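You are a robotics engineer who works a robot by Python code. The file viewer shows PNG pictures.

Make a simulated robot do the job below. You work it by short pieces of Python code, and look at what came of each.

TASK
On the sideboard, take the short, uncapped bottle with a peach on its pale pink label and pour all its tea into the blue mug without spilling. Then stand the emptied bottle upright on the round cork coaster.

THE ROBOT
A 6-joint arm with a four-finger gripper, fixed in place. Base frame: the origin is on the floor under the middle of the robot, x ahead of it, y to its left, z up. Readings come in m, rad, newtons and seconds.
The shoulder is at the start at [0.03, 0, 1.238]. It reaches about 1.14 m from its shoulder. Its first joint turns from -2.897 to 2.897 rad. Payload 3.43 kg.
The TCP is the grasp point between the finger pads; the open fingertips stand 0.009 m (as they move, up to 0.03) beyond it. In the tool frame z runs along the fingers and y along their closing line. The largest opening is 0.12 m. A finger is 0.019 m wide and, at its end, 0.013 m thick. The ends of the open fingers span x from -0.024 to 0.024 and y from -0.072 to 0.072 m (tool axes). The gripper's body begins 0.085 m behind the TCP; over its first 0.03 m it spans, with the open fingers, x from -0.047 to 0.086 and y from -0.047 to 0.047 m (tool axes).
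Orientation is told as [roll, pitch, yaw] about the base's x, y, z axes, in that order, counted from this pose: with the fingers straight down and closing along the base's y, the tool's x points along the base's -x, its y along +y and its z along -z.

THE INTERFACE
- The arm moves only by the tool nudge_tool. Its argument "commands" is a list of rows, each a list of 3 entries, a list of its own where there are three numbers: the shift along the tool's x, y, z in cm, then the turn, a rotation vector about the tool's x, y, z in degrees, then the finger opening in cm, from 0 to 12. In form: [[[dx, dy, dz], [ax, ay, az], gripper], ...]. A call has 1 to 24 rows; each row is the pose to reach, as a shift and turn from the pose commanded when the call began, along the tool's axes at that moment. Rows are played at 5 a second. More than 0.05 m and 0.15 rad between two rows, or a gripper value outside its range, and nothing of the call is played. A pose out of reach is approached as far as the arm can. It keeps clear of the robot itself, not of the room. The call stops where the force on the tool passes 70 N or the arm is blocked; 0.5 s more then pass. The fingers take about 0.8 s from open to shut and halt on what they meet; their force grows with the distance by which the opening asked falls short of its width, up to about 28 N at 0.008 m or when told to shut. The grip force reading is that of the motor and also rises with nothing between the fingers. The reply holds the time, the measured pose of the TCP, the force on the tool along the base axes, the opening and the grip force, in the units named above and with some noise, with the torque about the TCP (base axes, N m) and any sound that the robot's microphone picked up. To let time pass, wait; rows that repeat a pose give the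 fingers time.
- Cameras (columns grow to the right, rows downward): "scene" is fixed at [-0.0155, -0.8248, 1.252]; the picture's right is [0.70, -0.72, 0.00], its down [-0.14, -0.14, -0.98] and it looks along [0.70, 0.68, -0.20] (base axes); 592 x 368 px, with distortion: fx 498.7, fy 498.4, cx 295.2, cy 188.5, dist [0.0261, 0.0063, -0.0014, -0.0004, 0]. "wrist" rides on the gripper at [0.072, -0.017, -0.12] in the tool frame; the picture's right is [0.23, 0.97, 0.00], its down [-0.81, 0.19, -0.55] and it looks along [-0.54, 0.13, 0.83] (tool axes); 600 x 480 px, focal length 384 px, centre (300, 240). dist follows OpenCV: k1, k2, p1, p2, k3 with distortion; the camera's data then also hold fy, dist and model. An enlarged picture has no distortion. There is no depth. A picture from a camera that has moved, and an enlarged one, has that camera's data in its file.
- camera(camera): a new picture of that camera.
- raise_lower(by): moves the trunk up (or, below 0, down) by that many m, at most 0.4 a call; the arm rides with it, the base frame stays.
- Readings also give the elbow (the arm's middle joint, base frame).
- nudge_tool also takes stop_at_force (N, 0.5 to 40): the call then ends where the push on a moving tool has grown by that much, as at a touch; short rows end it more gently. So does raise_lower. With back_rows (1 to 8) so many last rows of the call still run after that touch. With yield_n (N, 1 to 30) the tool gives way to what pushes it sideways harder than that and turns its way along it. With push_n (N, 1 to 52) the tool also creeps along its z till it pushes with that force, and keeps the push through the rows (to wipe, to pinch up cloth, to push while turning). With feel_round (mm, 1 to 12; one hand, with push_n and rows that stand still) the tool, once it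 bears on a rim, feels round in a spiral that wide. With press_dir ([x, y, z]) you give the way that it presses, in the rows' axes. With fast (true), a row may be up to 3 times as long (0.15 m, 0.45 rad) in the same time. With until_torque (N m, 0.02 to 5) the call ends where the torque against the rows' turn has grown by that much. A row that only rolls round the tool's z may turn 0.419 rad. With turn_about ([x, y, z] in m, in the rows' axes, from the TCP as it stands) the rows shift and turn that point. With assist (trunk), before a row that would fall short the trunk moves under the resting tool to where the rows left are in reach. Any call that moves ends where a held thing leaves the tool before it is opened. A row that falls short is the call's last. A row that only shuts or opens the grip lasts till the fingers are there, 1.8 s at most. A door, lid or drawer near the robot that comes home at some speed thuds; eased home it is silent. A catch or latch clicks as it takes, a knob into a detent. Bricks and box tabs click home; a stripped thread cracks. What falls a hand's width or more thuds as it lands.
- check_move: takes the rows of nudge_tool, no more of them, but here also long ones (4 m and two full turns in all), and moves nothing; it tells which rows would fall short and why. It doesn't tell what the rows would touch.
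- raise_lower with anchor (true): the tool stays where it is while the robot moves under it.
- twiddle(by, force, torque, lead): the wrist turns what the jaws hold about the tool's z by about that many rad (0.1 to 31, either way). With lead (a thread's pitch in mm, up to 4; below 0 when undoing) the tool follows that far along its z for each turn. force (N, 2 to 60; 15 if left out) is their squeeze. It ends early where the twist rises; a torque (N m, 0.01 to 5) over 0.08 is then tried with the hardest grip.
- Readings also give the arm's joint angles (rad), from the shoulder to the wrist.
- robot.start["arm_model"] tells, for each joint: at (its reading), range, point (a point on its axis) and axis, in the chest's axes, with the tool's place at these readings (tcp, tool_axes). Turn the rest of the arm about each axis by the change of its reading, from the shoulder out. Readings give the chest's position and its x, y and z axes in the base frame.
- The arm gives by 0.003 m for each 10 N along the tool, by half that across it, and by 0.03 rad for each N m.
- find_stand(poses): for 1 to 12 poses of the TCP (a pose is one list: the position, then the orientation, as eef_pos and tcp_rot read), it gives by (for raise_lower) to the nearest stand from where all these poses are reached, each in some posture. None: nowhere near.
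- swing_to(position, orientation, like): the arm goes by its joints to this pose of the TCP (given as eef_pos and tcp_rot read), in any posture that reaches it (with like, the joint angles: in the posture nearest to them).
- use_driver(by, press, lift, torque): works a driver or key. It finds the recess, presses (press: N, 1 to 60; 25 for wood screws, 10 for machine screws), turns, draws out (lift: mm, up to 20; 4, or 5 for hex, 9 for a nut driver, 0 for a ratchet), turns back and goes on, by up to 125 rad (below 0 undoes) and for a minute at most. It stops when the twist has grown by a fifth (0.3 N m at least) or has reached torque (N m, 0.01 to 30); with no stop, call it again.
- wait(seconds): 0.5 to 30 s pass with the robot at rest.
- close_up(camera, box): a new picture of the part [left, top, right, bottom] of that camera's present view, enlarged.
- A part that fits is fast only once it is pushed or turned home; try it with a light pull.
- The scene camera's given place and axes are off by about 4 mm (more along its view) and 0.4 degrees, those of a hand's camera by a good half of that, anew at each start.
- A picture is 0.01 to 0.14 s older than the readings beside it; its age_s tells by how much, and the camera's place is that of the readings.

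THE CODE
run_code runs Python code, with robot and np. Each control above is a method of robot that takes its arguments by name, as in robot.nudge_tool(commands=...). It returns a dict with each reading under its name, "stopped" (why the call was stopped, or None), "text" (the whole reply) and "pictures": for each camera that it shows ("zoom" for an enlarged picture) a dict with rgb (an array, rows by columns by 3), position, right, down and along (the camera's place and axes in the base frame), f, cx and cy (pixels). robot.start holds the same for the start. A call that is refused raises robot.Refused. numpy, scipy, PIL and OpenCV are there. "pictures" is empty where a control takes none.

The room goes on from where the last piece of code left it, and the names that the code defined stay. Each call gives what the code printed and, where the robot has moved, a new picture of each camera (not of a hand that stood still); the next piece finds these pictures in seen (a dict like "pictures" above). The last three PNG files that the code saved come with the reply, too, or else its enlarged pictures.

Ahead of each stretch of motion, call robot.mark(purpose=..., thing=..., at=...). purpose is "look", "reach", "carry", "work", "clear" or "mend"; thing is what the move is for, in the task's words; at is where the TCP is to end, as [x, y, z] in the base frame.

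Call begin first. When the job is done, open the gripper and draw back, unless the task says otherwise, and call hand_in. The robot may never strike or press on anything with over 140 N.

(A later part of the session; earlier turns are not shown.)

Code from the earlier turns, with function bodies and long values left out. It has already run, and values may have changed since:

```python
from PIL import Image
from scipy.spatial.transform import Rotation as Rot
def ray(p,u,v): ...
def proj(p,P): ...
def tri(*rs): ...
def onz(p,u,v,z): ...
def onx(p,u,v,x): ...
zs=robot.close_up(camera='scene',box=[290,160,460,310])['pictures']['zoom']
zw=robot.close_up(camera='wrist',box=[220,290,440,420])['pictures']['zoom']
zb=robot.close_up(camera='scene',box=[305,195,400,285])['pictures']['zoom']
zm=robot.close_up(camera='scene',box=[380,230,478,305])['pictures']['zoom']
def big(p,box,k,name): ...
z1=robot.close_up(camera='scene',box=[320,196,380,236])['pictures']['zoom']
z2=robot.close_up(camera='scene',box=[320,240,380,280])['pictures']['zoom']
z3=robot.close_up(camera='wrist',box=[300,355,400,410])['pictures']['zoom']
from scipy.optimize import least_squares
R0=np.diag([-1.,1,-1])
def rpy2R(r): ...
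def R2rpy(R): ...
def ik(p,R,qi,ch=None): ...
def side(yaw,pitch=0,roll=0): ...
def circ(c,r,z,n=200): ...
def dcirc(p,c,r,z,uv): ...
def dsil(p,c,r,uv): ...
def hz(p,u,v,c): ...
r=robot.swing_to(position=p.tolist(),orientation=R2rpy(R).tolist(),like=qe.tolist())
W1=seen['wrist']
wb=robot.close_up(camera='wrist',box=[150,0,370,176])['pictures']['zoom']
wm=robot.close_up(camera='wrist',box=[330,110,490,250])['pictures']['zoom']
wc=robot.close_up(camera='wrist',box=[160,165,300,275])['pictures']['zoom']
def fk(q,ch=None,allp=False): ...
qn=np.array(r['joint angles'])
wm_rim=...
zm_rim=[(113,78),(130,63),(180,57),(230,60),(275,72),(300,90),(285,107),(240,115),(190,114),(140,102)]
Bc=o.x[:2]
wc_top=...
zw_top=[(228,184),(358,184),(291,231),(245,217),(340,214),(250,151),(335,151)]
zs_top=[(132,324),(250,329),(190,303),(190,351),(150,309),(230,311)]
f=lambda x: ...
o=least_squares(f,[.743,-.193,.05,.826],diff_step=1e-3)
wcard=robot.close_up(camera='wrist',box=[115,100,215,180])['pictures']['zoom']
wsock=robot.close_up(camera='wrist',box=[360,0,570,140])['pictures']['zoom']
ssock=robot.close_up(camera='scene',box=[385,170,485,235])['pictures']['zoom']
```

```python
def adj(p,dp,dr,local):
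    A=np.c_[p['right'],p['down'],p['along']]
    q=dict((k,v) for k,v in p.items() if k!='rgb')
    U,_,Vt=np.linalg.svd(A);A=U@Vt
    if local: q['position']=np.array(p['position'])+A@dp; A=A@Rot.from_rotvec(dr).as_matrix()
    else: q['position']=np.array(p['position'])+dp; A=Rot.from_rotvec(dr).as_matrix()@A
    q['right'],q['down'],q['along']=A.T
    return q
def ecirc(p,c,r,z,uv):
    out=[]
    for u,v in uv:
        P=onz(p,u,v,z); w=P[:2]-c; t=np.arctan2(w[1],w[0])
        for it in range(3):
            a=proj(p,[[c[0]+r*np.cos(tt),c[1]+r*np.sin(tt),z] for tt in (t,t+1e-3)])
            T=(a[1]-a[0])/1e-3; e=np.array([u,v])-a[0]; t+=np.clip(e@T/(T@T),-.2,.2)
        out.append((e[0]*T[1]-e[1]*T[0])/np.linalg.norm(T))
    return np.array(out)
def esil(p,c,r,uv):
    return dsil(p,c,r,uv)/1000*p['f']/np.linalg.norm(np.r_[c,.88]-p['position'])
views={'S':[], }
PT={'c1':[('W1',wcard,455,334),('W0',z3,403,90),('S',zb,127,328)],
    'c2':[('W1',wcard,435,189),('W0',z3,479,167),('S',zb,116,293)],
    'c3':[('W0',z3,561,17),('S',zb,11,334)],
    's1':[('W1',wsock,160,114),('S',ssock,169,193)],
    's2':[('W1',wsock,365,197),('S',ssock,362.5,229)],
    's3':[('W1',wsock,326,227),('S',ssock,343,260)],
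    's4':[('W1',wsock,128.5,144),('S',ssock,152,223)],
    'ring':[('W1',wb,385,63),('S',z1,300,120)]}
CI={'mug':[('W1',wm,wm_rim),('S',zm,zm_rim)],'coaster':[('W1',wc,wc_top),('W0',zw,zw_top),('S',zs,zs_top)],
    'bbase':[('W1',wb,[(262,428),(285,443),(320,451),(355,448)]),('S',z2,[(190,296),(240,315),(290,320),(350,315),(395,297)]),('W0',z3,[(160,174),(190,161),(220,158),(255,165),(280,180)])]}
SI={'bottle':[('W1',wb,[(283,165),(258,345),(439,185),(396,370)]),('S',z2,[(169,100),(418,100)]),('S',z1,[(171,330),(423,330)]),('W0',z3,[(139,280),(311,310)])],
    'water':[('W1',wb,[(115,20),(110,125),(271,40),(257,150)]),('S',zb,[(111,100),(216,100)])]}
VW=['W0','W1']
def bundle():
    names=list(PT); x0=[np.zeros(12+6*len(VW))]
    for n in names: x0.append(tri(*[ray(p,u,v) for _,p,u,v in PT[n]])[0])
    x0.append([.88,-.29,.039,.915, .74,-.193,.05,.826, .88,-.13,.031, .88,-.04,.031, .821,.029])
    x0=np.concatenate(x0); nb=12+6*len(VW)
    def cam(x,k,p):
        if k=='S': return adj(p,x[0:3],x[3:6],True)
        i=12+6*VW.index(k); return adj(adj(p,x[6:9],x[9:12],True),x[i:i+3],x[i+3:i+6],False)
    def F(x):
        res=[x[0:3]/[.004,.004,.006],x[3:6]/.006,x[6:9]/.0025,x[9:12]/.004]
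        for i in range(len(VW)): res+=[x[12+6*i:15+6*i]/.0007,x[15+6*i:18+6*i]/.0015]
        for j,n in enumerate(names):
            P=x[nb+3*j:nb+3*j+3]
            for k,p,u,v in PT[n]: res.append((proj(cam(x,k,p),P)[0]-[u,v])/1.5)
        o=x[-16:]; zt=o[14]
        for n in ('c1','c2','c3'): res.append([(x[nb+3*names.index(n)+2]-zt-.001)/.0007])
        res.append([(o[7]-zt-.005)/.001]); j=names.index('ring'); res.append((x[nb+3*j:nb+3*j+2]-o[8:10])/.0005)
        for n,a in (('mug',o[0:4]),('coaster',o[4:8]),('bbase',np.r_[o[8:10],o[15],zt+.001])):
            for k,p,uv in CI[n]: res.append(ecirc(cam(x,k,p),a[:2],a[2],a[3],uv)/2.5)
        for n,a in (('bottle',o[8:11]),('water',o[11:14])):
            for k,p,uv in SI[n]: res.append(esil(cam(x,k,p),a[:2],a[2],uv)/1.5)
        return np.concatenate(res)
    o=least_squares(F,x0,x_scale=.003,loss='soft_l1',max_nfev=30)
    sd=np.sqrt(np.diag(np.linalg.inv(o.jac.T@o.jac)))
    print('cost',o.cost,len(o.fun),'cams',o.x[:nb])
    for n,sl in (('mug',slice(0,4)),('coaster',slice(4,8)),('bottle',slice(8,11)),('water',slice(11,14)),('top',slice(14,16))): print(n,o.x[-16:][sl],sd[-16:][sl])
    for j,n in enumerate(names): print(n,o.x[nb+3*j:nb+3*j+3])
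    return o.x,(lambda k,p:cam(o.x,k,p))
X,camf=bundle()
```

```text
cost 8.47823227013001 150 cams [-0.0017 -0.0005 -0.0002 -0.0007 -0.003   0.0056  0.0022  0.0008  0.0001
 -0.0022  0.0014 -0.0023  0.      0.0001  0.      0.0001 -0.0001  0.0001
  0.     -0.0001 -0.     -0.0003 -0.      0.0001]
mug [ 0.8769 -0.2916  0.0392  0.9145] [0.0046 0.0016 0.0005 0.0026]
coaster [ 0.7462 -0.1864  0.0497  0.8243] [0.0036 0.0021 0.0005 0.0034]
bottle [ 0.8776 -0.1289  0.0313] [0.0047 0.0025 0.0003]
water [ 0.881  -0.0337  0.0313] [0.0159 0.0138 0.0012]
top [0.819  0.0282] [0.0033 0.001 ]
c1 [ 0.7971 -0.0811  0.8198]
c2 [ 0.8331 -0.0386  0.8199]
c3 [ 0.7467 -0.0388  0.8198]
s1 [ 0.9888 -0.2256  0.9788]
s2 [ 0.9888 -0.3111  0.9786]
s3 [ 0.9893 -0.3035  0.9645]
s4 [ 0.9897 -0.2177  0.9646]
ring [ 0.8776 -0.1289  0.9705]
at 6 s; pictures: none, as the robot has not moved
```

```python
from scipy.spatial.transform import Slerp
def pose_of(r): return np.array(r['eef_pos']),rpy2R(r['tcp_rot'])
def rows_of(path,base):
    p0,Rb=base; rows=[]
    for p,R,g in path:
        rows.append([(100*Rb.T@(p-p0)).tolist(),np.degrees(Rot.from_matrix(Rb.T@R).as_rotvec()).tolist(),float(g)])
    return rows
def ease(n):
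    t=np.arange(1,n+1)/n; return .5*t+.5*(.5-.5*np.cos(np.pi*t))
def seg(a,b,n,g0,g1):
    sl=Slerp([0,1],Rot.from_matrix([a[1],b[1]]))
    return [(a[0]+(b[0]-a[0])*t,sl(min(t,1)).as_matrix(),g0+(g1-g0)*t) for t in ease(n)]
def play(path,**kw):
    global cmd,last
    last=robot.nudge_tool(commands=rows_of(path,cmd),**kw)
    cmd=(path[-1][0],path[-1][1]) if not last['stopped'] else pose_of(last)
    print(last['text']); return last
Bc=np.array([.8776,-.1289]); Rg=side(38,8); G=np.r_[Bc,.89]
pre=G-.08*Rg[:,2]
robot.mark(purpose='reach',thing='short uncapped peach tea bottle',at=pre.tolist())
r=robot.raise_lower(by=-.15,anchor=True); print(r['text'])
cmd=pose_of(r)
path=seg(cmd,(pre,Rg),11,12,8.4)
c=robot.check_move(commands=rows_of(path,cmd)); print(c['text'])
```

```text
clock: 9.6
eef_pos: [0.6098, -0.3149, 0.9797]
tcp_rot: [-0.012, 1.433, -2.594]
force: [-0.1, 0.3, 0.4]
ft_torque: [0.03, 0.0, 0.01]
grip_width: 0.1195
grasp_force: 0.0
joint angles: [0.867, 0.855, 0.0, 2.702, -1.71, -1.426, -1.552]
elbow: [0.2316, -0.2394, 1.3644]
trunk travel left (down, up): [-0.075, 0.465]
chest position: [0.0023, -0.0018, 1.09]
chest axes: [[1.0, 0.0, -0.0025], [0.0, 1.0, 0.0016], [0.0025, -0.0016, 1.0]]
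every row is in reach
at 10 s; pictures: scene, wrist
```

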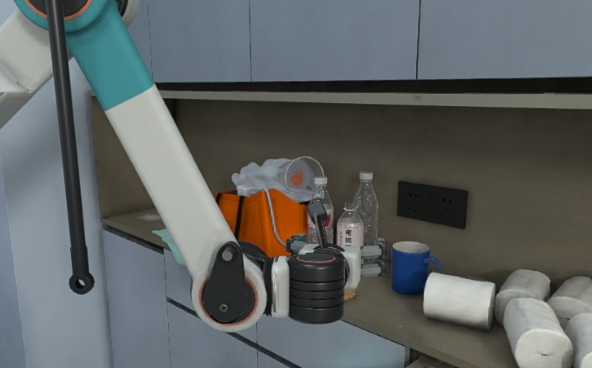

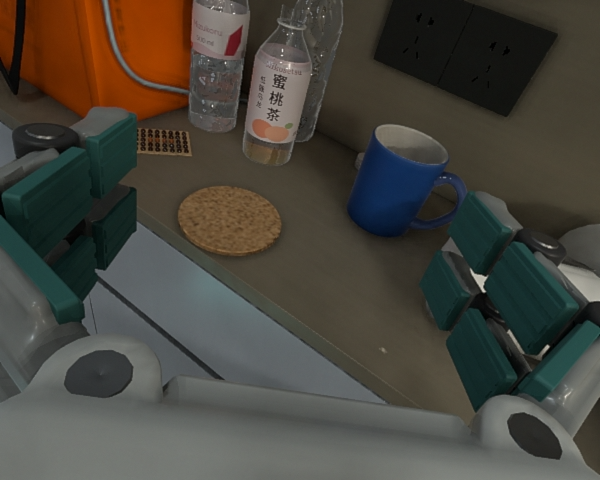

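```python
r=play(path)
```

```text
clock: 12.3
eef_pos: [0.8151, -0.1794, 0.9002]
tcp_rot: [0.011, 1.43, -2.472]
force: [0.0, -0.5, -0.5]
ft_torque: [0.0, 0.02, -0.04]
grip_width: 0.0848
grasp_force: 0.0
joint angles: [0.503, 1.134, 0.0, 2.601, -1.723, -1.168, -1.515]
elbow: [0.3607, -0.1829, 1.2682]
joints allow a turn about the tool's z of: [4.363, -1.396]
trunk travel left (down, up): [-0.075, 0.465]
chest position: [0.0039, -0.0011, 1.0909]
chest axes: [[1.0, 0.0, -0.0037], [0.0, 1.0, 0.001], [0.0037, -0.001, 1.0]]
at 12 s; pictures: scene, wrist
```

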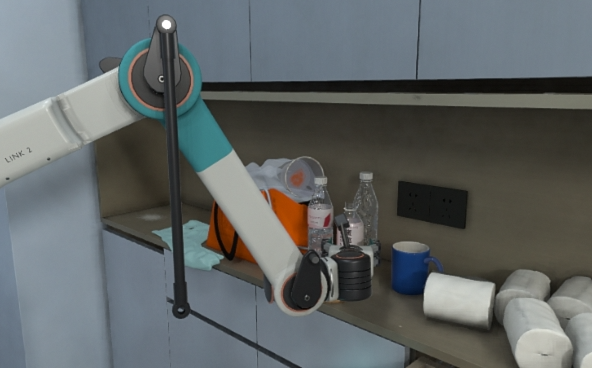

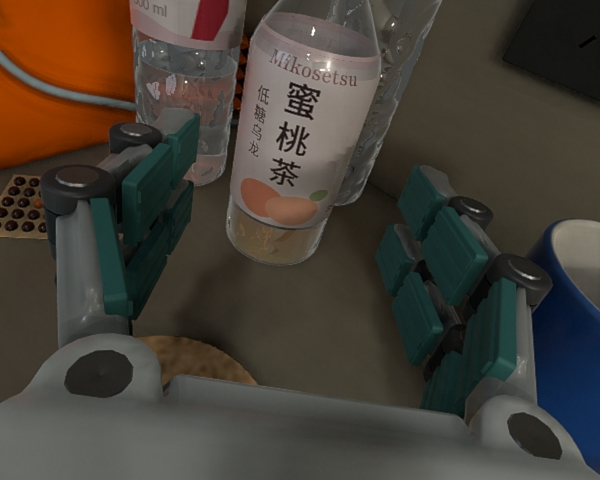

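```python
W2=seen['wrist']; print({a:b for a,b in W2.items() if a!='rgb'})
a2=robot.close_up(camera='wrist',box=[120,0,460,272])['pictures']['zoom']
m2=robot.close_up(camera='wrist',box=[450,190,600,310])['pictures']['zoom']
c2=robot.close_up(camera='wrist',box=[0,150,125,250])['pictures']['zoom']
def overlay(p,curves,name,cam=None):
    im=np.ascontiguousarray(p['rgb']).copy()
    for C in curves:
        for u,v in proj(cam or p,C):
            if 0<=u<im.shape[1]-1 and 0<=v<im.shape[0]-1: im[int(round(v)),int(round(u))]=(0,255,0)
    Image.fromarray(im).save(name)
cw=adj(a2,X[6:9],X[9:12],True)
print(dsil(cw,Bc,.0313,[(215,100),(196,340),(455,100),(375,370)]))
```

```text
{'position': array([ 0.7172, -0.2318,  0.9864]), 'right': array([ 0.6217, -0.7488,  0.2296]), 'down': array([-0.4044, -0.558 , -0.7246]), 'along': array([ 0.6708,  0.3577, -0.6497]), 'f': 383.5, 'cx': 300.0, 'cy': 240.0, 'age_s': 0.103}
[ 3.018  -0.8921 -5.02   -0.2065]
at 12 s; pictures: 030_zoom.png, 031_zoom.png, 032_zoom.png
```

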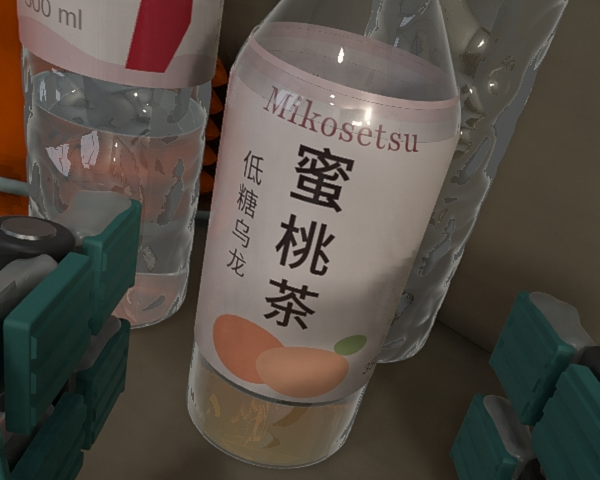

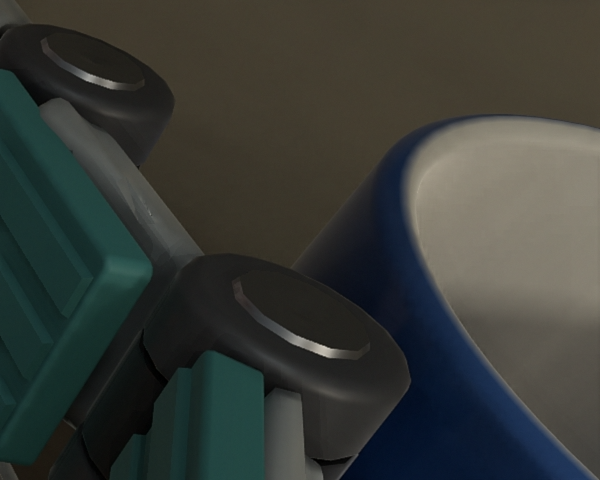

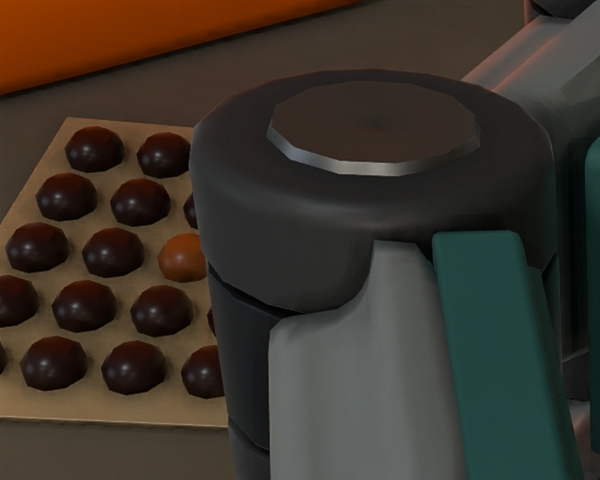

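```python
VW=['W0','W1','W2']
PT['c4']=[('W2',c2,68,117),('W0',z3,634,111)][:1]+[('S',zb,4,297)]
PT['leaf']=[('W2',a2,350,346),('W1',wb,377,343),('S',z2,360,113),('W0',z3,158,305)]
CI['bbase'].append(('W2',a2,[(205,438),(235,457),(275,467),(315,462),(340,446)]))
SI['bottle'].append(('W2',a2,[(224,105),(209,220),(195,335),(450,168),(413,272),(379,355)]))
SI['water'].append(('W2',a2,[(19,20),(22,50),(221,20),(216,65)]))
CI['mug'].append(('W2',m2,[(500,114),(440,122),(405,148),(560,118)]))
X,camf=bundle()
o=X[-16:]
t=np.linspace(0,1,200)
overlay(a2,[circ(o[8:10],o[10],z,900) for z in (o[14]+.004,.849,.89,.932)]+[circ(o[11:13],o[13],z,900) for z in (.825,.93)],'ov1.png',camf('W2',a2))
overlay(W2,[circ(o[0:2],o[2],z,900) for z in (o[14],o[3])]+[circ(o[4:6],o[6],o[7],900)],'ov2.png',camf('W2',W2))
```

```text
cost 86.40277021168554 187 cams [-0.0041 -0.0011 -0.007   0.0001  0.0003  0.0075  0.0049  0.0004  0.0035
 -0.0032 -0.0032 -0.0075  0.0003  0.0001  0.0002  0.0001 -0.0022  0.0001
  0.0007  0.      0.0006 -0.0002 -0.0014  0.0005 -0.0001  0.     -0.0004
  0.0003  0.0005  0.0003]
mug [ 0.8837 -0.2901  0.0394  0.9128] [0.0041 0.0018 0.0003 0.0035]
coaster [ 0.7487 -0.1868  0.0495  0.8242] [0.004  0.002  0.0004 0.004 ]
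bottle [ 0.8858 -0.1251  0.0319] [0.0043 0.0023 0.0003]
water [ 0.8823 -0.034   0.0311] [0.0044 0.0032 0.0004]
top [0.8187 0.0339] [0.0039 0.0019]
c1 [ 0.7985 -0.0817  0.8197]
c2 [ 0.8337 -0.0395  0.82  ]
c3 [ 0.747  -0.0399  0.8199]
s1 [ 1.0116 -0.217   0.9742]
s2 [ 1.0034 -0.3078  0.976 ]
s3 [ 1.0045 -0.2997  0.9614]
s4 [ 1.0147 -0.208   0.959 ]
ring [ 0.9    -0.1149  0.9647]
c4 [0.7847 0.0003 0.8212]
leaf [ 0.8701 -0.1574  0.8737]
at 12 s; pictures: ov1.png, ov2.png
```

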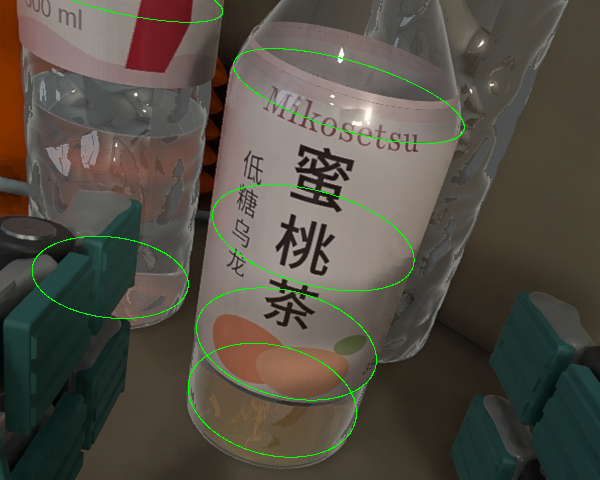

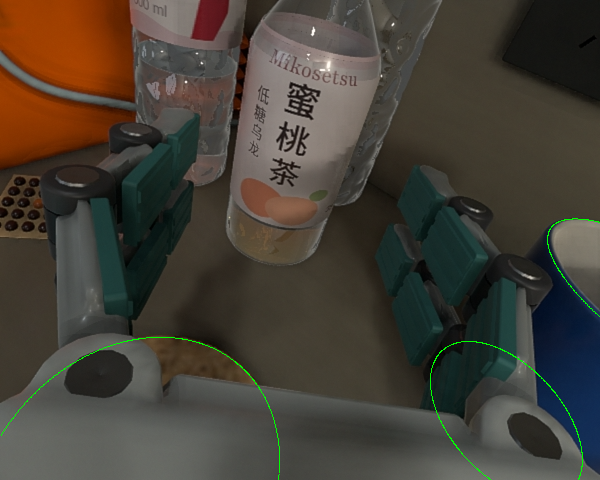

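```python
_ls=least_squares
def least_squares(F,x0,**kw):
    if kw.get('loss')=='soft_l1':
        o=_ls(F,x0,x_scale=.003,max_nfev=25); return _ls(F,o.x,x_scale=.003,loss='soft_l1',f_scale=2,max_nfev=15)
    return _ls(F,x0,**kw)
X,camf=bundle()
o=X[-16:]
overlay(a2,[circ(o[8:10],o[10],z,900) for z in (o[14]+.004,.849,.89,.932)]+[circ(o[11:13],o[13],z,900) for z in (.825,.93)],'ov1.png',camf('W2',a2))
```

```text
cost 13.555884695987125 187 cams [-0.0016 -0.0004 -0.0021 -0.0001 -0.0032  0.0055  0.0022  0.0013  0.0001
 -0.0017  0.0014 -0.0018  0.      0.0001 -0.      0.0003 -0.0002  0.0001
  0.0001  0.0001  0.0003 -0.0005 -0.0006  0.0005 -0.0001 -0.0002 -0.0003
  0.0003  0.0005 -0.0003]
mug [ 0.8791 -0.2911  0.0395  0.9141] [0.0025 0.0012 0.0003 0.002 ]
coaster [ 0.7462 -0.1864  0.0497  0.8246] [0.0024 0.0015 0.0003 0.0024]
bottle [ 0.8781 -0.1287  0.0314] [0.0025 0.0015 0.0002]
water [ 0.8806 -0.034   0.0313] [0.003  0.0026 0.0004]
top [0.8194 0.0288] [0.0023 0.0008]
c1 [ 0.7971 -0.0811  0.8202]
c2 [ 0.833  -0.0386  0.8203]
c3 [ 0.7466 -0.0388  0.8201]
s1 [ 0.99   -0.2252  0.979 ]
s2 [ 0.99   -0.311   0.9788]
s3 [ 0.9906 -0.3033  0.9646]
s4 [ 0.991  -0.2173  0.9648]
ring [ 0.8781 -0.1287  0.9709]
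c4 [0.7837 0.0048 0.8198]
leaf [ 0.8675 -0.1578  0.8745]
at 12 s; pictures: ov1.png
```

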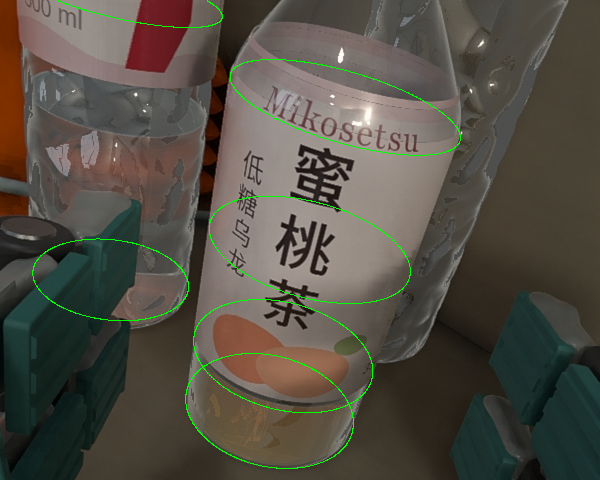

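```python
Bc=np.array([.878,-.1288]); G=np.r_[Bc,.89]
robot.mark(purpose='reach',thing='short uncapped peach tea bottle',at=G.tolist())
path=seg(cmd,(G,Rg),7,8.4,8.0)+[(G,Rg,7.2),(G,Rg,6.3),(G,Rg,5.5)]
r=play(path)
```

```text
clock: 15.8
eef_pos: [0.8781, -0.129, 0.8906]
tcp_rot: [-0.003, 1.427, -2.483]
force: [-0.4, -0.1, 3.5]
mean force: [-0.35, -0.12, 1.27]
ft_torque: [-0.01, -0.01, 0.01]
grip_width: 0.0606
grasp_force: 16.8
joint angles: [0.4, 1.203, 0.0, 2.524, -1.731, -1.065, -1.496]
elbow: [0.3878, -0.1501, 1.2401]
joints allow a turn about the tool's z of: [4.363, -1.396]
trunk travel left (down, up): [-0.075, 0.465]
chest position: [0.0038, -0.0008, 1.091]
chest axes: [[1.0, 0.0, -0.0037], [0.0, 1.0, 0.0007], [0.0037, -0.0007, 1.0]]
at 16 s; pictures: scene, wrist
```

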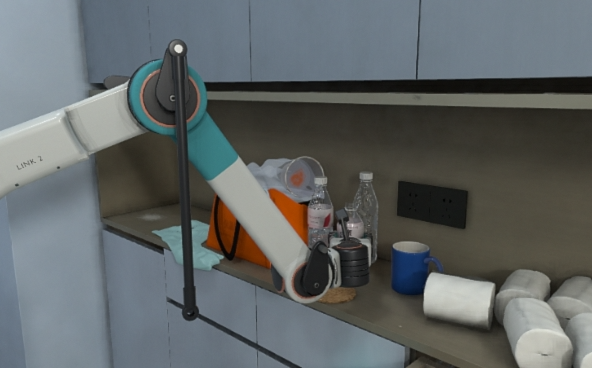

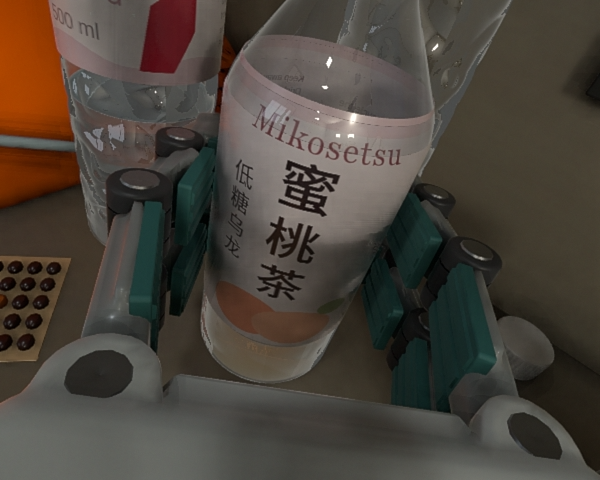

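```python
W3=seen['wrist']
ZT=.8194; M=np.array([.8791,-.2911]); RIM=.9141; HB=.166; HG=.89-ZT
prof=np.array([(0,.029),(.005,.0314),(.112,.0314),(.122,.0275),(.144,.013),(.151,.0155),(.153,.0125),(HB,.0125)])
hs=np.r_[np.linspace(0,HB,50),.151]; rs=np.interp(hs,*prof.T); th=np.linspace(0,2*np.pi,36,endpoint=False)
bpts=np.array([[r_*np.cos(t),r_*np.sin(t),h-HG] for h,r_ in zip(hs,rs) for t in th])
Rbt=side(0,8)   # tool axes in the bottle frame (x ahead, z up the bottle)
def box(x,y,z): return np.array([[a,b,c] for a in np.linspace(*x,6) for b in np.linspace(*y,6) for c in np.linspace(*z,6)])
hand=np.vstack([box((-.026,.026),(-.052,.052),(-.03,.025)),box((-.03,.03),(-.062,.062),(-.085,-.03)),box((-.05,.05),(-.055,.055),(-.29,-.085)),box((.04,.105),(-.05,.03),(-.16,-.09))])@Rbt.T
def Rb(yaw,tilt): return Rot.from_euler('z',yaw,degrees=True).as_matrix()@Rot.from_euler('x',tilt,degrees=True).as_matrix()
def dcyl(P,c,r_,z1):
    a=np.linalg.norm(P[:,:2]-c,axis=1)-r_; b=P[:,2]-z1
    return np.min(np.where((a>0)&(b>0),np.hypot(a,b),np.maximum(a,b)))
def clear(p,Rbo):
    Pb=bpts@Rbo.T+p; Ph=hand@Rbo.T+p; P=np.vstack([Pb,Ph])
    return np.array([dcyl(Pb,M,.0395,RIM),dcyl(Ph,M,.0395,RIM),dcyl(P,[.8806,-.034],.0313,1.035),dcyl(P,[.963,-.119],.032,1.035),dcyl(P,[.795,-.43],.065,.915),P[:,2].min()-ZT])
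lipb=np.array([0,-.0118,HB-HG]); PY=12
pdir=np.array([np.sin(np.radians(PY)),-np.cos(np.radians(PY))])
def pour(t):
    h=np.interp(t,[55,60,70,80,90,100,115,140],[.052,.047,.037,.028,.021,.016,.013,.013])
    back=np.interp(t,[60,95,135],[.013,.012,.005])
    Rbo=Rb(PY,t); return np.r_[M-back*pdir,RIM+h]-Rbo@lipb,Rbo
for t in (60,70,80,90,100,115,135,140):
    p,Rbo=pour(t); print(t,p,clear(p,Rbo))
pe,_=pour(60); n=19; carry=[]
for t in ease(n):
    c0,c1,c2_,c3=G,G+[-.008,-.006,.05],pe+[-.008,.03,.008],pe
    p=(1-t)**3*c0+3*t*(1-t)**2*c1+3*t*t*(1-t)*c2_+t**3*c3
    u=np.clip((t-.12)/.88,0,1); w=u*u*(3-2*u)*.5+.5*u
    Rbo=Rb(38+(PY-38)*w,60*w); carry.append((p,Rbo@Rbt,5.5)); print(p,clear(p,Rbo))
print(robot.check_move(commands=rows_of(carry+[(pour(t)[0],pour(t)[1]@Rbt,5.5) for t in (80,100,120,140)],cmd))['text'])
# tea that the bottle can hold at each tilt
g=np.array([[x,y,h] for h in np.arange(.001,HB,.002) for x in np.arange(-.031,.032,.002) for y in np.arange(-.031,.032,.002) if np.hypot(x,y)<np.interp(h,*prof.T)-.0005])
for t in range(70,135,5):
    Rx=Rb(0,t); print(t,round(np.sum((g@Rx.T)[:,2]<(Rx@[0,-.0118,HB])[2])*.008,1),end='; ')
```

```text
60 [ 0.858  -0.1918  0.9236] [0.0101 0.0089 0.0542 0.0544 0.0555 0.0377]
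70 [ 0.857  -0.187   0.9296] [0.0117 0.0196 0.0478 0.0544 0.0447 0.0432]
80 [ 0.8566 -0.185   0.9372] [0.013  0.0297 0.0454 0.0544 0.0387 0.0523]
90 [ 0.8567 -0.1859  0.9469] [0.0136 0.0357 0.0462 0.0544 0.0384 0.0655]
100 [ 0.8577 -0.1903  0.9583] [0.0146 0.0353 0.0504 0.0545 0.039  0.0691]
115 [ 0.8604 -0.2031  0.9781] [0.0124 0.0351 0.0637 0.0545 0.034  0.0709]
135 [ 0.8658 -0.2284  1.0029] [0.0125 0.0351 0.0947 0.0629 0.0229 0.073 ]
140 [ 0.8672 -0.2351  1.0078] [0.0126 0.0352 0.1045 0.0683 0.0207 0.0724]
[ 0.8773 -0.1294  0.8943] [0.0909 0.0278 0.0079 0.0142 0.0662 0.0043]
[ 0.8763 -0.1303  0.8992] [0.09   0.0275 0.009  0.0155 0.0662 0.0092]
[ 0.875  -0.1315  0.9044] [0.0888 0.0271 0.0106 0.0173 0.066  0.0144]
[ 0.8735 -0.1331  0.9096] [0.0872 0.0276 0.0127 0.0202 0.0684 0.0188]
[ 0.8717 -0.1353  0.9145] [0.085  0.0284 0.0154 0.0235 0.073  0.0226]
[ 0.8696 -0.138   0.919 ] [0.0824 0.0298 0.0189 0.0273 0.0785 0.0258]
[ 0.8675 -0.1412  0.9227] [0.0793 0.0311 0.0231 0.0319 0.0822 0.0283]
[ 0.8652 -0.1449  0.9257] [0.0754 0.0307 0.0256 0.0352 0.0864 0.0304]
[ 0.863  -0.1491  0.9278] [0.0703 0.0297 0.0282 0.039  0.0891 0.0321]
[ 0.861  -0.1536  0.9291] [0.0641 0.027  0.0314 0.0435 0.0897 0.0337]
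[ 0.8593 -0.1585  0.9296] [0.057  0.0218 0.0353 0.0475 0.0855 0.0354]
[ 0.8579 -0.1634  0.9296] [0.0489 0.018  0.0391 0.0507 0.0812 0.037 ]
[ 0.8569 -0.1684  0.929 ] [0.0412 0.016  0.0406 0.053  0.0783 0.0387]
[ 0.8563 -0.1733  0.9282] [0.0342 0.0149 0.0426 0.0545 0.0765 0.0402]
[ 0.8561 -0.1779  0.9272] [0.028  0.0139 0.0449 0.0553 0.0756 0.0413]
[ 0.8563 -0.1821  0.9262] [0.0223 0.0128 0.0474 0.0555 0.0712 0.0401]
[ 0.8568 -0.1859  0.9252] [0.0173 0.0116 0.0499 0.0553 0.0646 0.0392]
[ 0.8574 -0.1891  0.9243] [0.0133 0.0103 0.0522 0.0549 0.0594 0.0384]
[ 0.858  -0.1918  0.9236] [0.0101 0.0089 0.0542 0.0544 0.0555 0.0377]
every row is in reach
70 337.1; 75 299.4; 80 236.6; 85 166.7; 90 96.5; 95 39.1; 100 9.5; 105 1.6; 110 0.0; 115 0.0; 120 0.0; 125 0.0; 130 0.0;
at 16 s; pictures: scene, wrist
```

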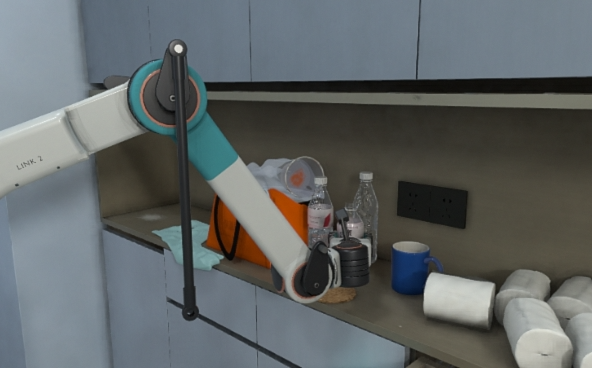

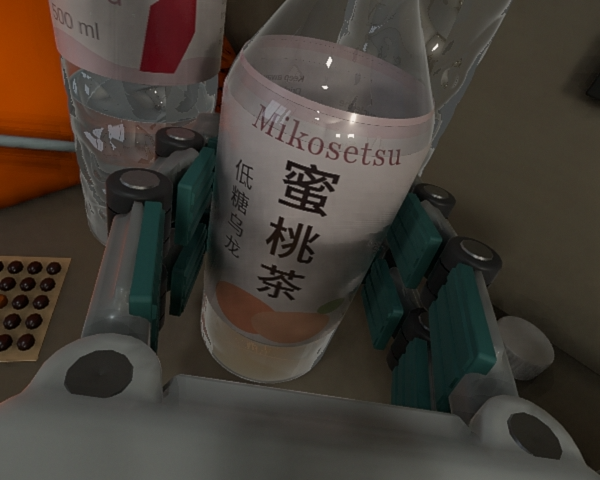

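```python
def pour(t):
    h=np.interp(t,[55,60,70,80,90,100,115,140],[.062,.056,.042,.030,.022,.017,.014,.014])
    back=np.interp(t,[60,95,135],[.013,.012,.005])
    Rbo=Rb(PY,t); return np.r_[M-back*pdir,RIM+h]-Rbo@lipb,Rbo
pe,_=pour(60); carry=[]; cl=[]
for t in ease(19):
    c0,c1,c2_,c3=G,G+[-.008,-.006,.055],pe+[-.008,.03,.008],pe
    p=(1-t)**3*c0+3*t*(1-t)**2*c1+3*t*t*(1-t)*c2_+t**3*c3
    u=np.clip((t-.12)/.88,0,1); w=u*u*(3-2*u)*.5+.5*u
    Rbo=Rb(38+(PY-38)*w,60*w); carry.append((p,Rbo@Rbt,5.5)); cl.append(clear(p,Rbo))
print(np.min(cl,axis=0))
robot.mark(purpose='carry',thing='peach tea bottle to the blue mug',at=pe.tolist())
r=play(carry)
zz=robot.close_up(camera='scene',box=[335,200,455,300])['pictures']['zoom']
p_,R_=pose_of(r); Rbo=R_@Rbt.T
ring=lambda h,r_:(np.c_[r_*np.cos(np.linspace(0,6.28,300)),r_*np.sin(np.linspace(0,6.28,300)),np.full(300,h-HG)])
overlay(zz,[ring(h,r_)@Rbo.T+p_ for h,r_ in [(HB,.0125),(.151,.0155),(.112,.0314)]]+[circ(M,.0395,RIM,600)],'ov1.png',camf('S',zz))
Image.fromarray(zz['rgb']).save('z.png')
```

```text
[0.016  0.0089 0.0079 0.0142 0.0628 0.0047]
clock: 19.9
eef_pos: [0.8581, -0.1906, 0.9311]
tcp_rot: [-1.486, 0.521, 1.946]
force: [-0.5, 0.4, -0.6]
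ft_torque: [-0.01, -0.04, 0.02]
grip_width: 0.0606
grasp_force: 16.5
joint angles: [0.428, 1.077, 0.0, 2.632, -1.67, -0.763, -0.452]
elbow: [0.3623, -0.1532, 1.2898]
joints allow a turn about the tool's z of: [3.316, -2.443]
trunk travel left (down, up): [-0.075, 0.465]
chest position: [0.004, -0.0009, 1.0909]
chest axes: [[1.0, 0.0, -0.0039], [0.0, 1.0, 0.0009], [0.0039, -0.0009, 1.0]]
at 20 s; pictures: scene, wrist, ov1.png, z.png
```

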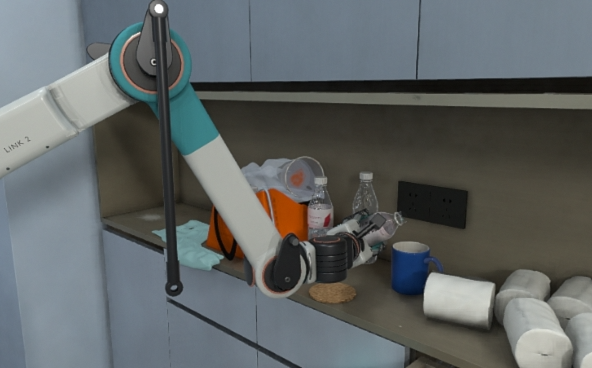

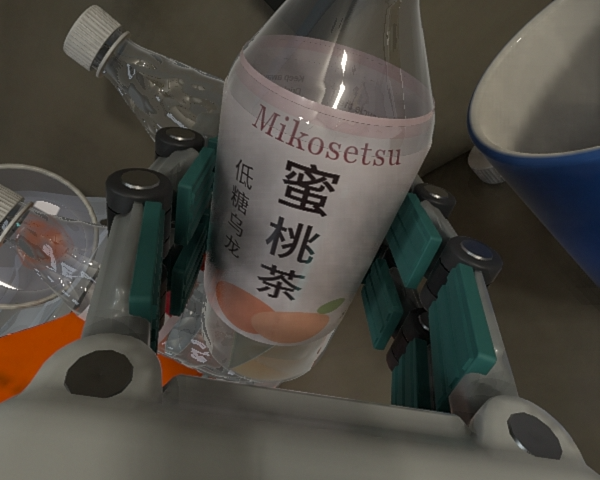

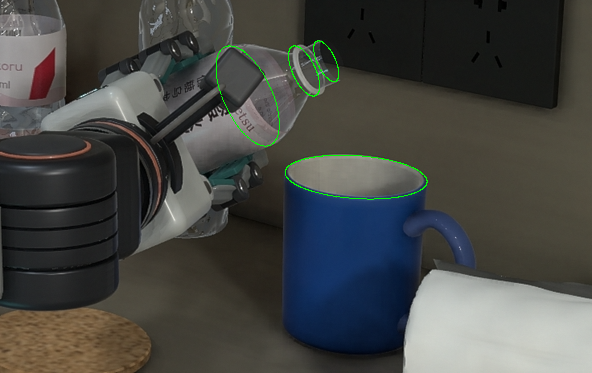

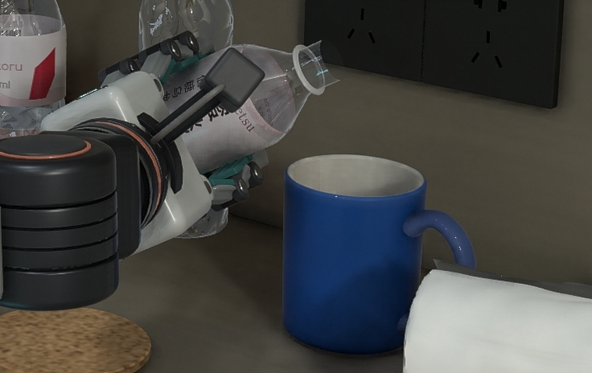

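```python
W4=seen['wrist']
m4=robot.close_up(camera='wrist',box=[375,0,600,180])['pictures']['zoom']
overlay(m4,[circ(M,.0395,RIM,2500),circ(M,.036,RIM,2500)],'ov1.png',adj(m4,X[6:9],X[9:12],True))
print(Rot.from_matrix(R_@cmd[1].T).as_rotvec(), p_-cmd[0])
```

```text
[-0.0043  0.0026  0.0026] [ 0.0001  0.0012 -0.0015]
at 20 s; pictures: ov1.png
```

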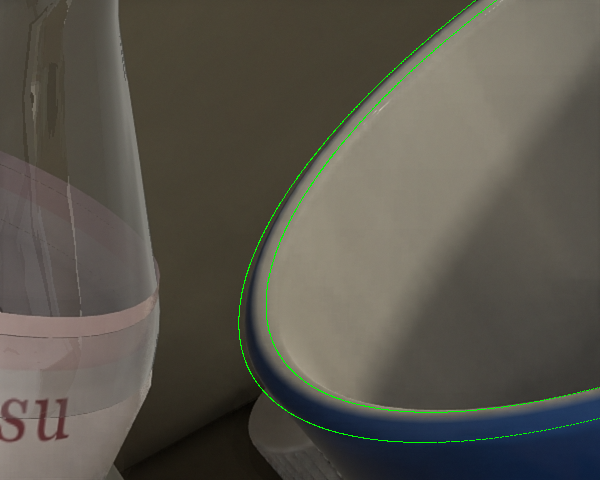

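```python
def ppath(ts): return [(pour(t)[0],pour(t)[1]@Rbt,5.5) for t in ts]
ts=[61.5,64,67,70,73,75.5,78,80,82,83.5,85,86.3,87.5,88.6,89.6,90.5,91.4,92.2,93,93.8,94.6,95.4,96.2,97]
robot.mark(purpose='work',thing='pour the tea into the blue mug',at=pour(97)[0].tolist())
r=play(ppath(ts))
zz=robot.close_up(camera='scene',box=[355,215,455,285])['pictures']['zoom']
```

```text
clock: 25.0
eef_pos: [0.8571, -0.1895, 0.9546]
tcp_rot: [-1.583, -0.122, 1.921]
force: [0.4, -0.6, -0.7]
ft_torque: [-0.04, 0.02, 0.0]
grip_width: 0.0606
grasp_force: 16.5
joint angles: [0.428, 1.073, 0.0, 2.628, -1.548, -0.775, 0.101]
elbow: [0.3638, -0.1522, 1.2871]
joints allow a turn about the tool's z of: [2.793, -2.967]
trunk travel left (down, up): [-0.075, 0.465]
chest position: [0.004, -0.0009, 1.0909]
chest axes: [[1.0, 0.0, -0.0039], [0.0, 1.0, 0.0008], [0.0039, -0.0008, 1.0]]
at 25 s; pictures: scene, wrist, 042_zoom.png
```

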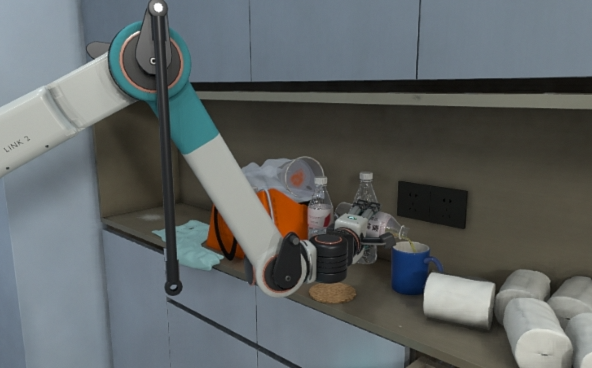

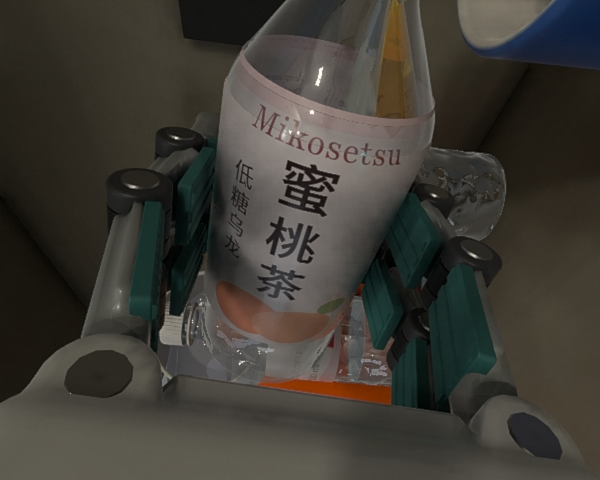

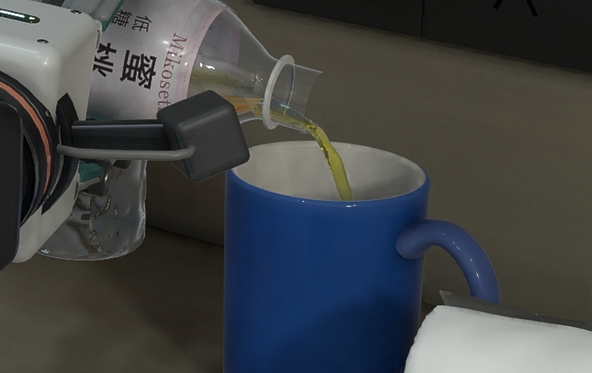

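```python
ts=[97.8,98.7,99.6,100.6,101.7,103,104.4,106,107.8,109.8,112,114.3,116.7,119,121.3,123.4,125.3,126.8,127.7,128]
robot.mark(purpose='work',thing='pour the tea into the blue mug',at=pour(128)[0].tolist())
r=play(ppath(ts))
r=robot.wait(seconds=1.5); print(r['text'])
zz=robot.close_up(camera='scene',box=[355,195,455,275])['pictures']['zoom']
zz2=robot.close_up(camera='wrist',box=[200,0,480,224])['pictures']['zoom']
```

```text
clock: 29.7
eef_pos: [0.8624, -0.2204, 0.9954]
tcp_rot: [-1.675, -0.653, 1.95]
force: [0.5, 0.1, -0.7]
ft_torque: [-0.01, 0.02, -0.02]
grip_width: 0.0606
grasp_force: 16.1
joint angles: [0.456, 1.042, 0.0, 2.567, -1.447, -0.775, 0.565]
elbow: [0.3529, -0.1602, 1.3031]
joints allow a turn about the tool's z of: [2.443, -3.491]
trunk travel left (down, up): [-0.075, 0.465]
chest position: [0.0039, -0.001, 1.0909]
chest axes: [[1.0, 0.0, -0.0038], [0.0, 1.0, 0.0009], [0.0038, -0.0009, 1.0]]
clock: 31.2
eef_pos: [0.8627, -0.2205, 0.9955]
tcp_rot: [-1.675, -0.653, 1.95]
force: [0.1, 0.6, 0.3]
mean force: [-0.07, -0.1, -0.33]
ft_torque: [0.0, 0.0, 0.01]
grip_width: 0.0606
grasp_force: 15.9
joint angles: [0.456, 1.042, 0.0, 2.567, -1.447, -0.775, 0.564]
elbow: [0.3536, -0.1595, 1.3042]
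trunk travel left (down, up): [-0.075, 0.465]
chest position: [0.0039, -0.001, 1.0909]
chest axes: [[1.0, 0.0, -0.0038], [0.0, 1.0, 0.0009], [0.0038, -0.0009, 1.0]]
at 31 s; pictures: scene, wrist, 046_zoom.png, 047_zoom.png
```

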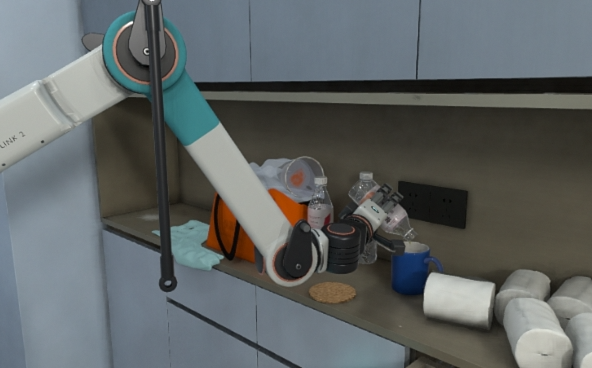

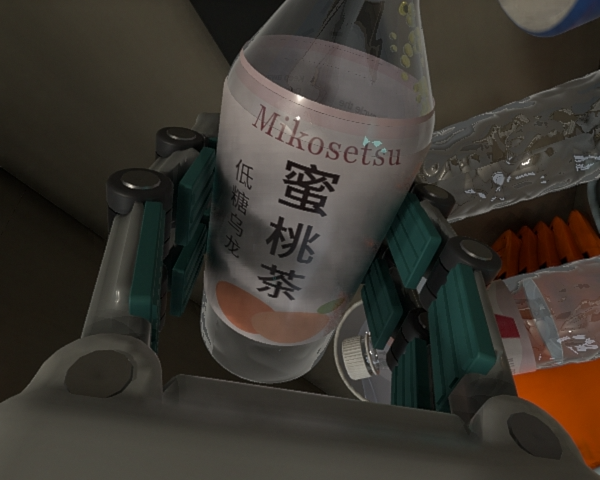

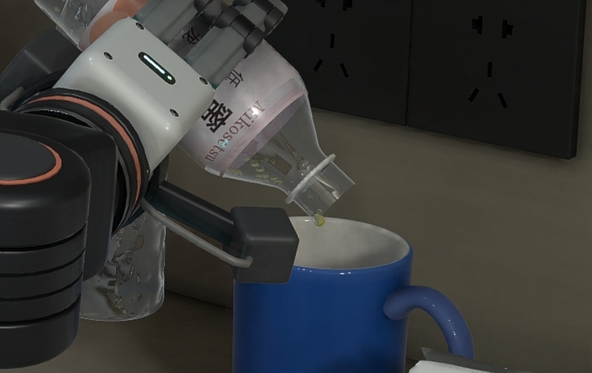

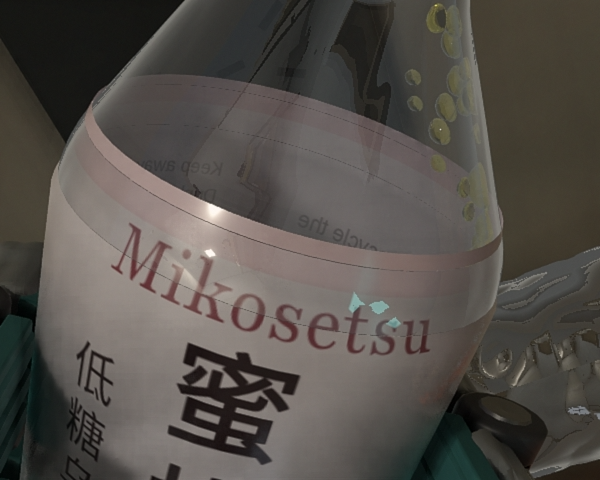

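```python
ts=[129.5,132,135,138,141,143.5,145.2,146]
print([clear(*pour(t)) for t in (135,146)])
robot.mark(purpose='work',thing='pour the tea into the blue mug',at=pour(146)[0].tolist())
r=play(ppath(ts))
r=robot.wait(seconds=3); print(r['text'])
zz=robot.close_up(camera='scene',box=[365,200,445,265])['pictures']['zoom']
zz2=robot.close_up(camera='wrist',box=[200,0,480,224])['pictures']['zoom']
```

```text
[array([0.0135, 0.0351, 0.0947, 0.063 , 0.0235, 0.074 ]), array([0.0136, 0.0352, 0.1158, 0.0738, 0.0162, 0.073 ])]
clock: 33.5
eef_pos: [0.8694, -0.2448, 1.0135]
tcp_rot: [-1.765, -0.962, 2.018]
force: [0.4, 0.6, -1.2]
ft_torque: [0.0, -0.02, -0.01]
grip_width: 0.0606
grasp_force: 16.2
joint angles: [0.476, 1.035, 0.0, 2.525, -1.405, -0.77, 0.852]
elbow: [0.3466, -0.1662, 1.3048]
joints allow a turn about the tool's z of: [2.094, -3.84]
trunk travel left (down, up): [-0.075, 0.465]
chest position: [0.0038, -0.001, 1.0909]
chest axes: [[1.0, 0.0, -0.0037], [0.0, 1.0, 0.001], [0.0037, -0.001, 1.0]]
clock: 36.5
eef_pos: [0.8698, -0.245, 1.0134]
tcp_rot: [-1.767, -0.962, 2.02]
force: [0.0, -0.2, -0.5]
mean force: [0.0, 0.17, -0.4]
ft_torque: [0.04, 0.0, -0.04]
grip_width: 0.0606
grasp_force: 15.6
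joint angles: [0.476, 1.035, 0.0, 2.525, -1.405, -0.77, 0.85]
elbow: [0.3466, -0.1662, 1.3048]
trunk travel left (down, up): [-0.075, 0.465]
chest position: [0.0039, -0.0011, 1.0909]
chest axes: [[1.0, 0.0, -0.0038], [0.0, 1.0, 0.001], [0.0038, -0.001, 1.0]]
at 36 s; pictures: scene, wrist, 051_zoom.png, 052_zoom.png
```

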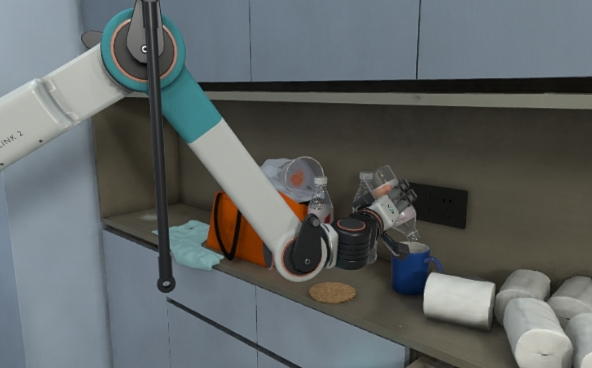

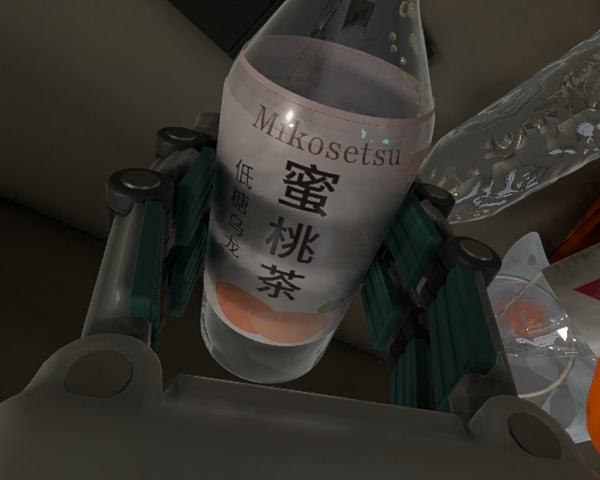

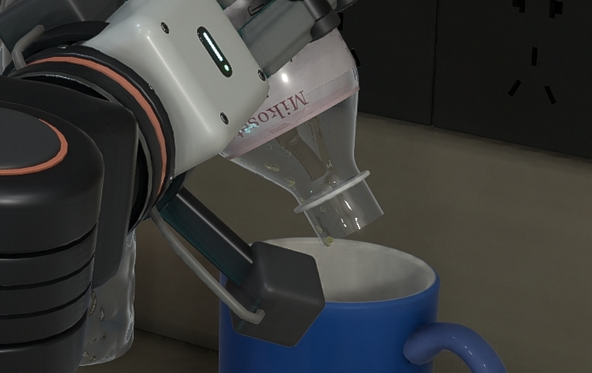

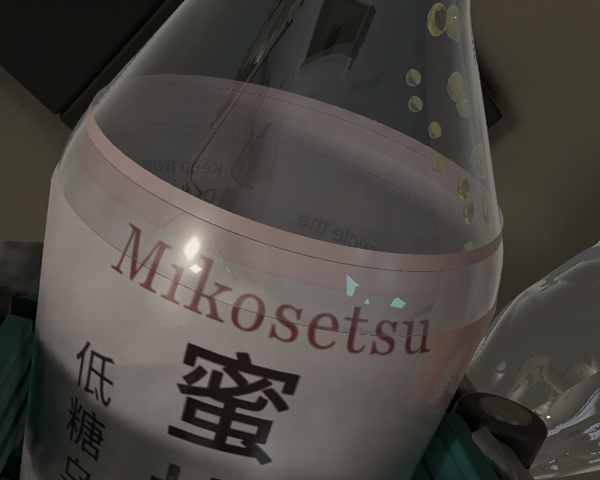

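```python
r=robot.wait(seconds=4)
zz=robot.close_up(camera='scene',box=[365,200,445,265])['pictures']['zoom']
zz2=robot.close_up(camera='wrist',box=[200,0,480,224])['pictures']['zoom']
```

```text
at 40 s; pictures: scene, wrist, 055_zoom.png, 056_zoom.png
```

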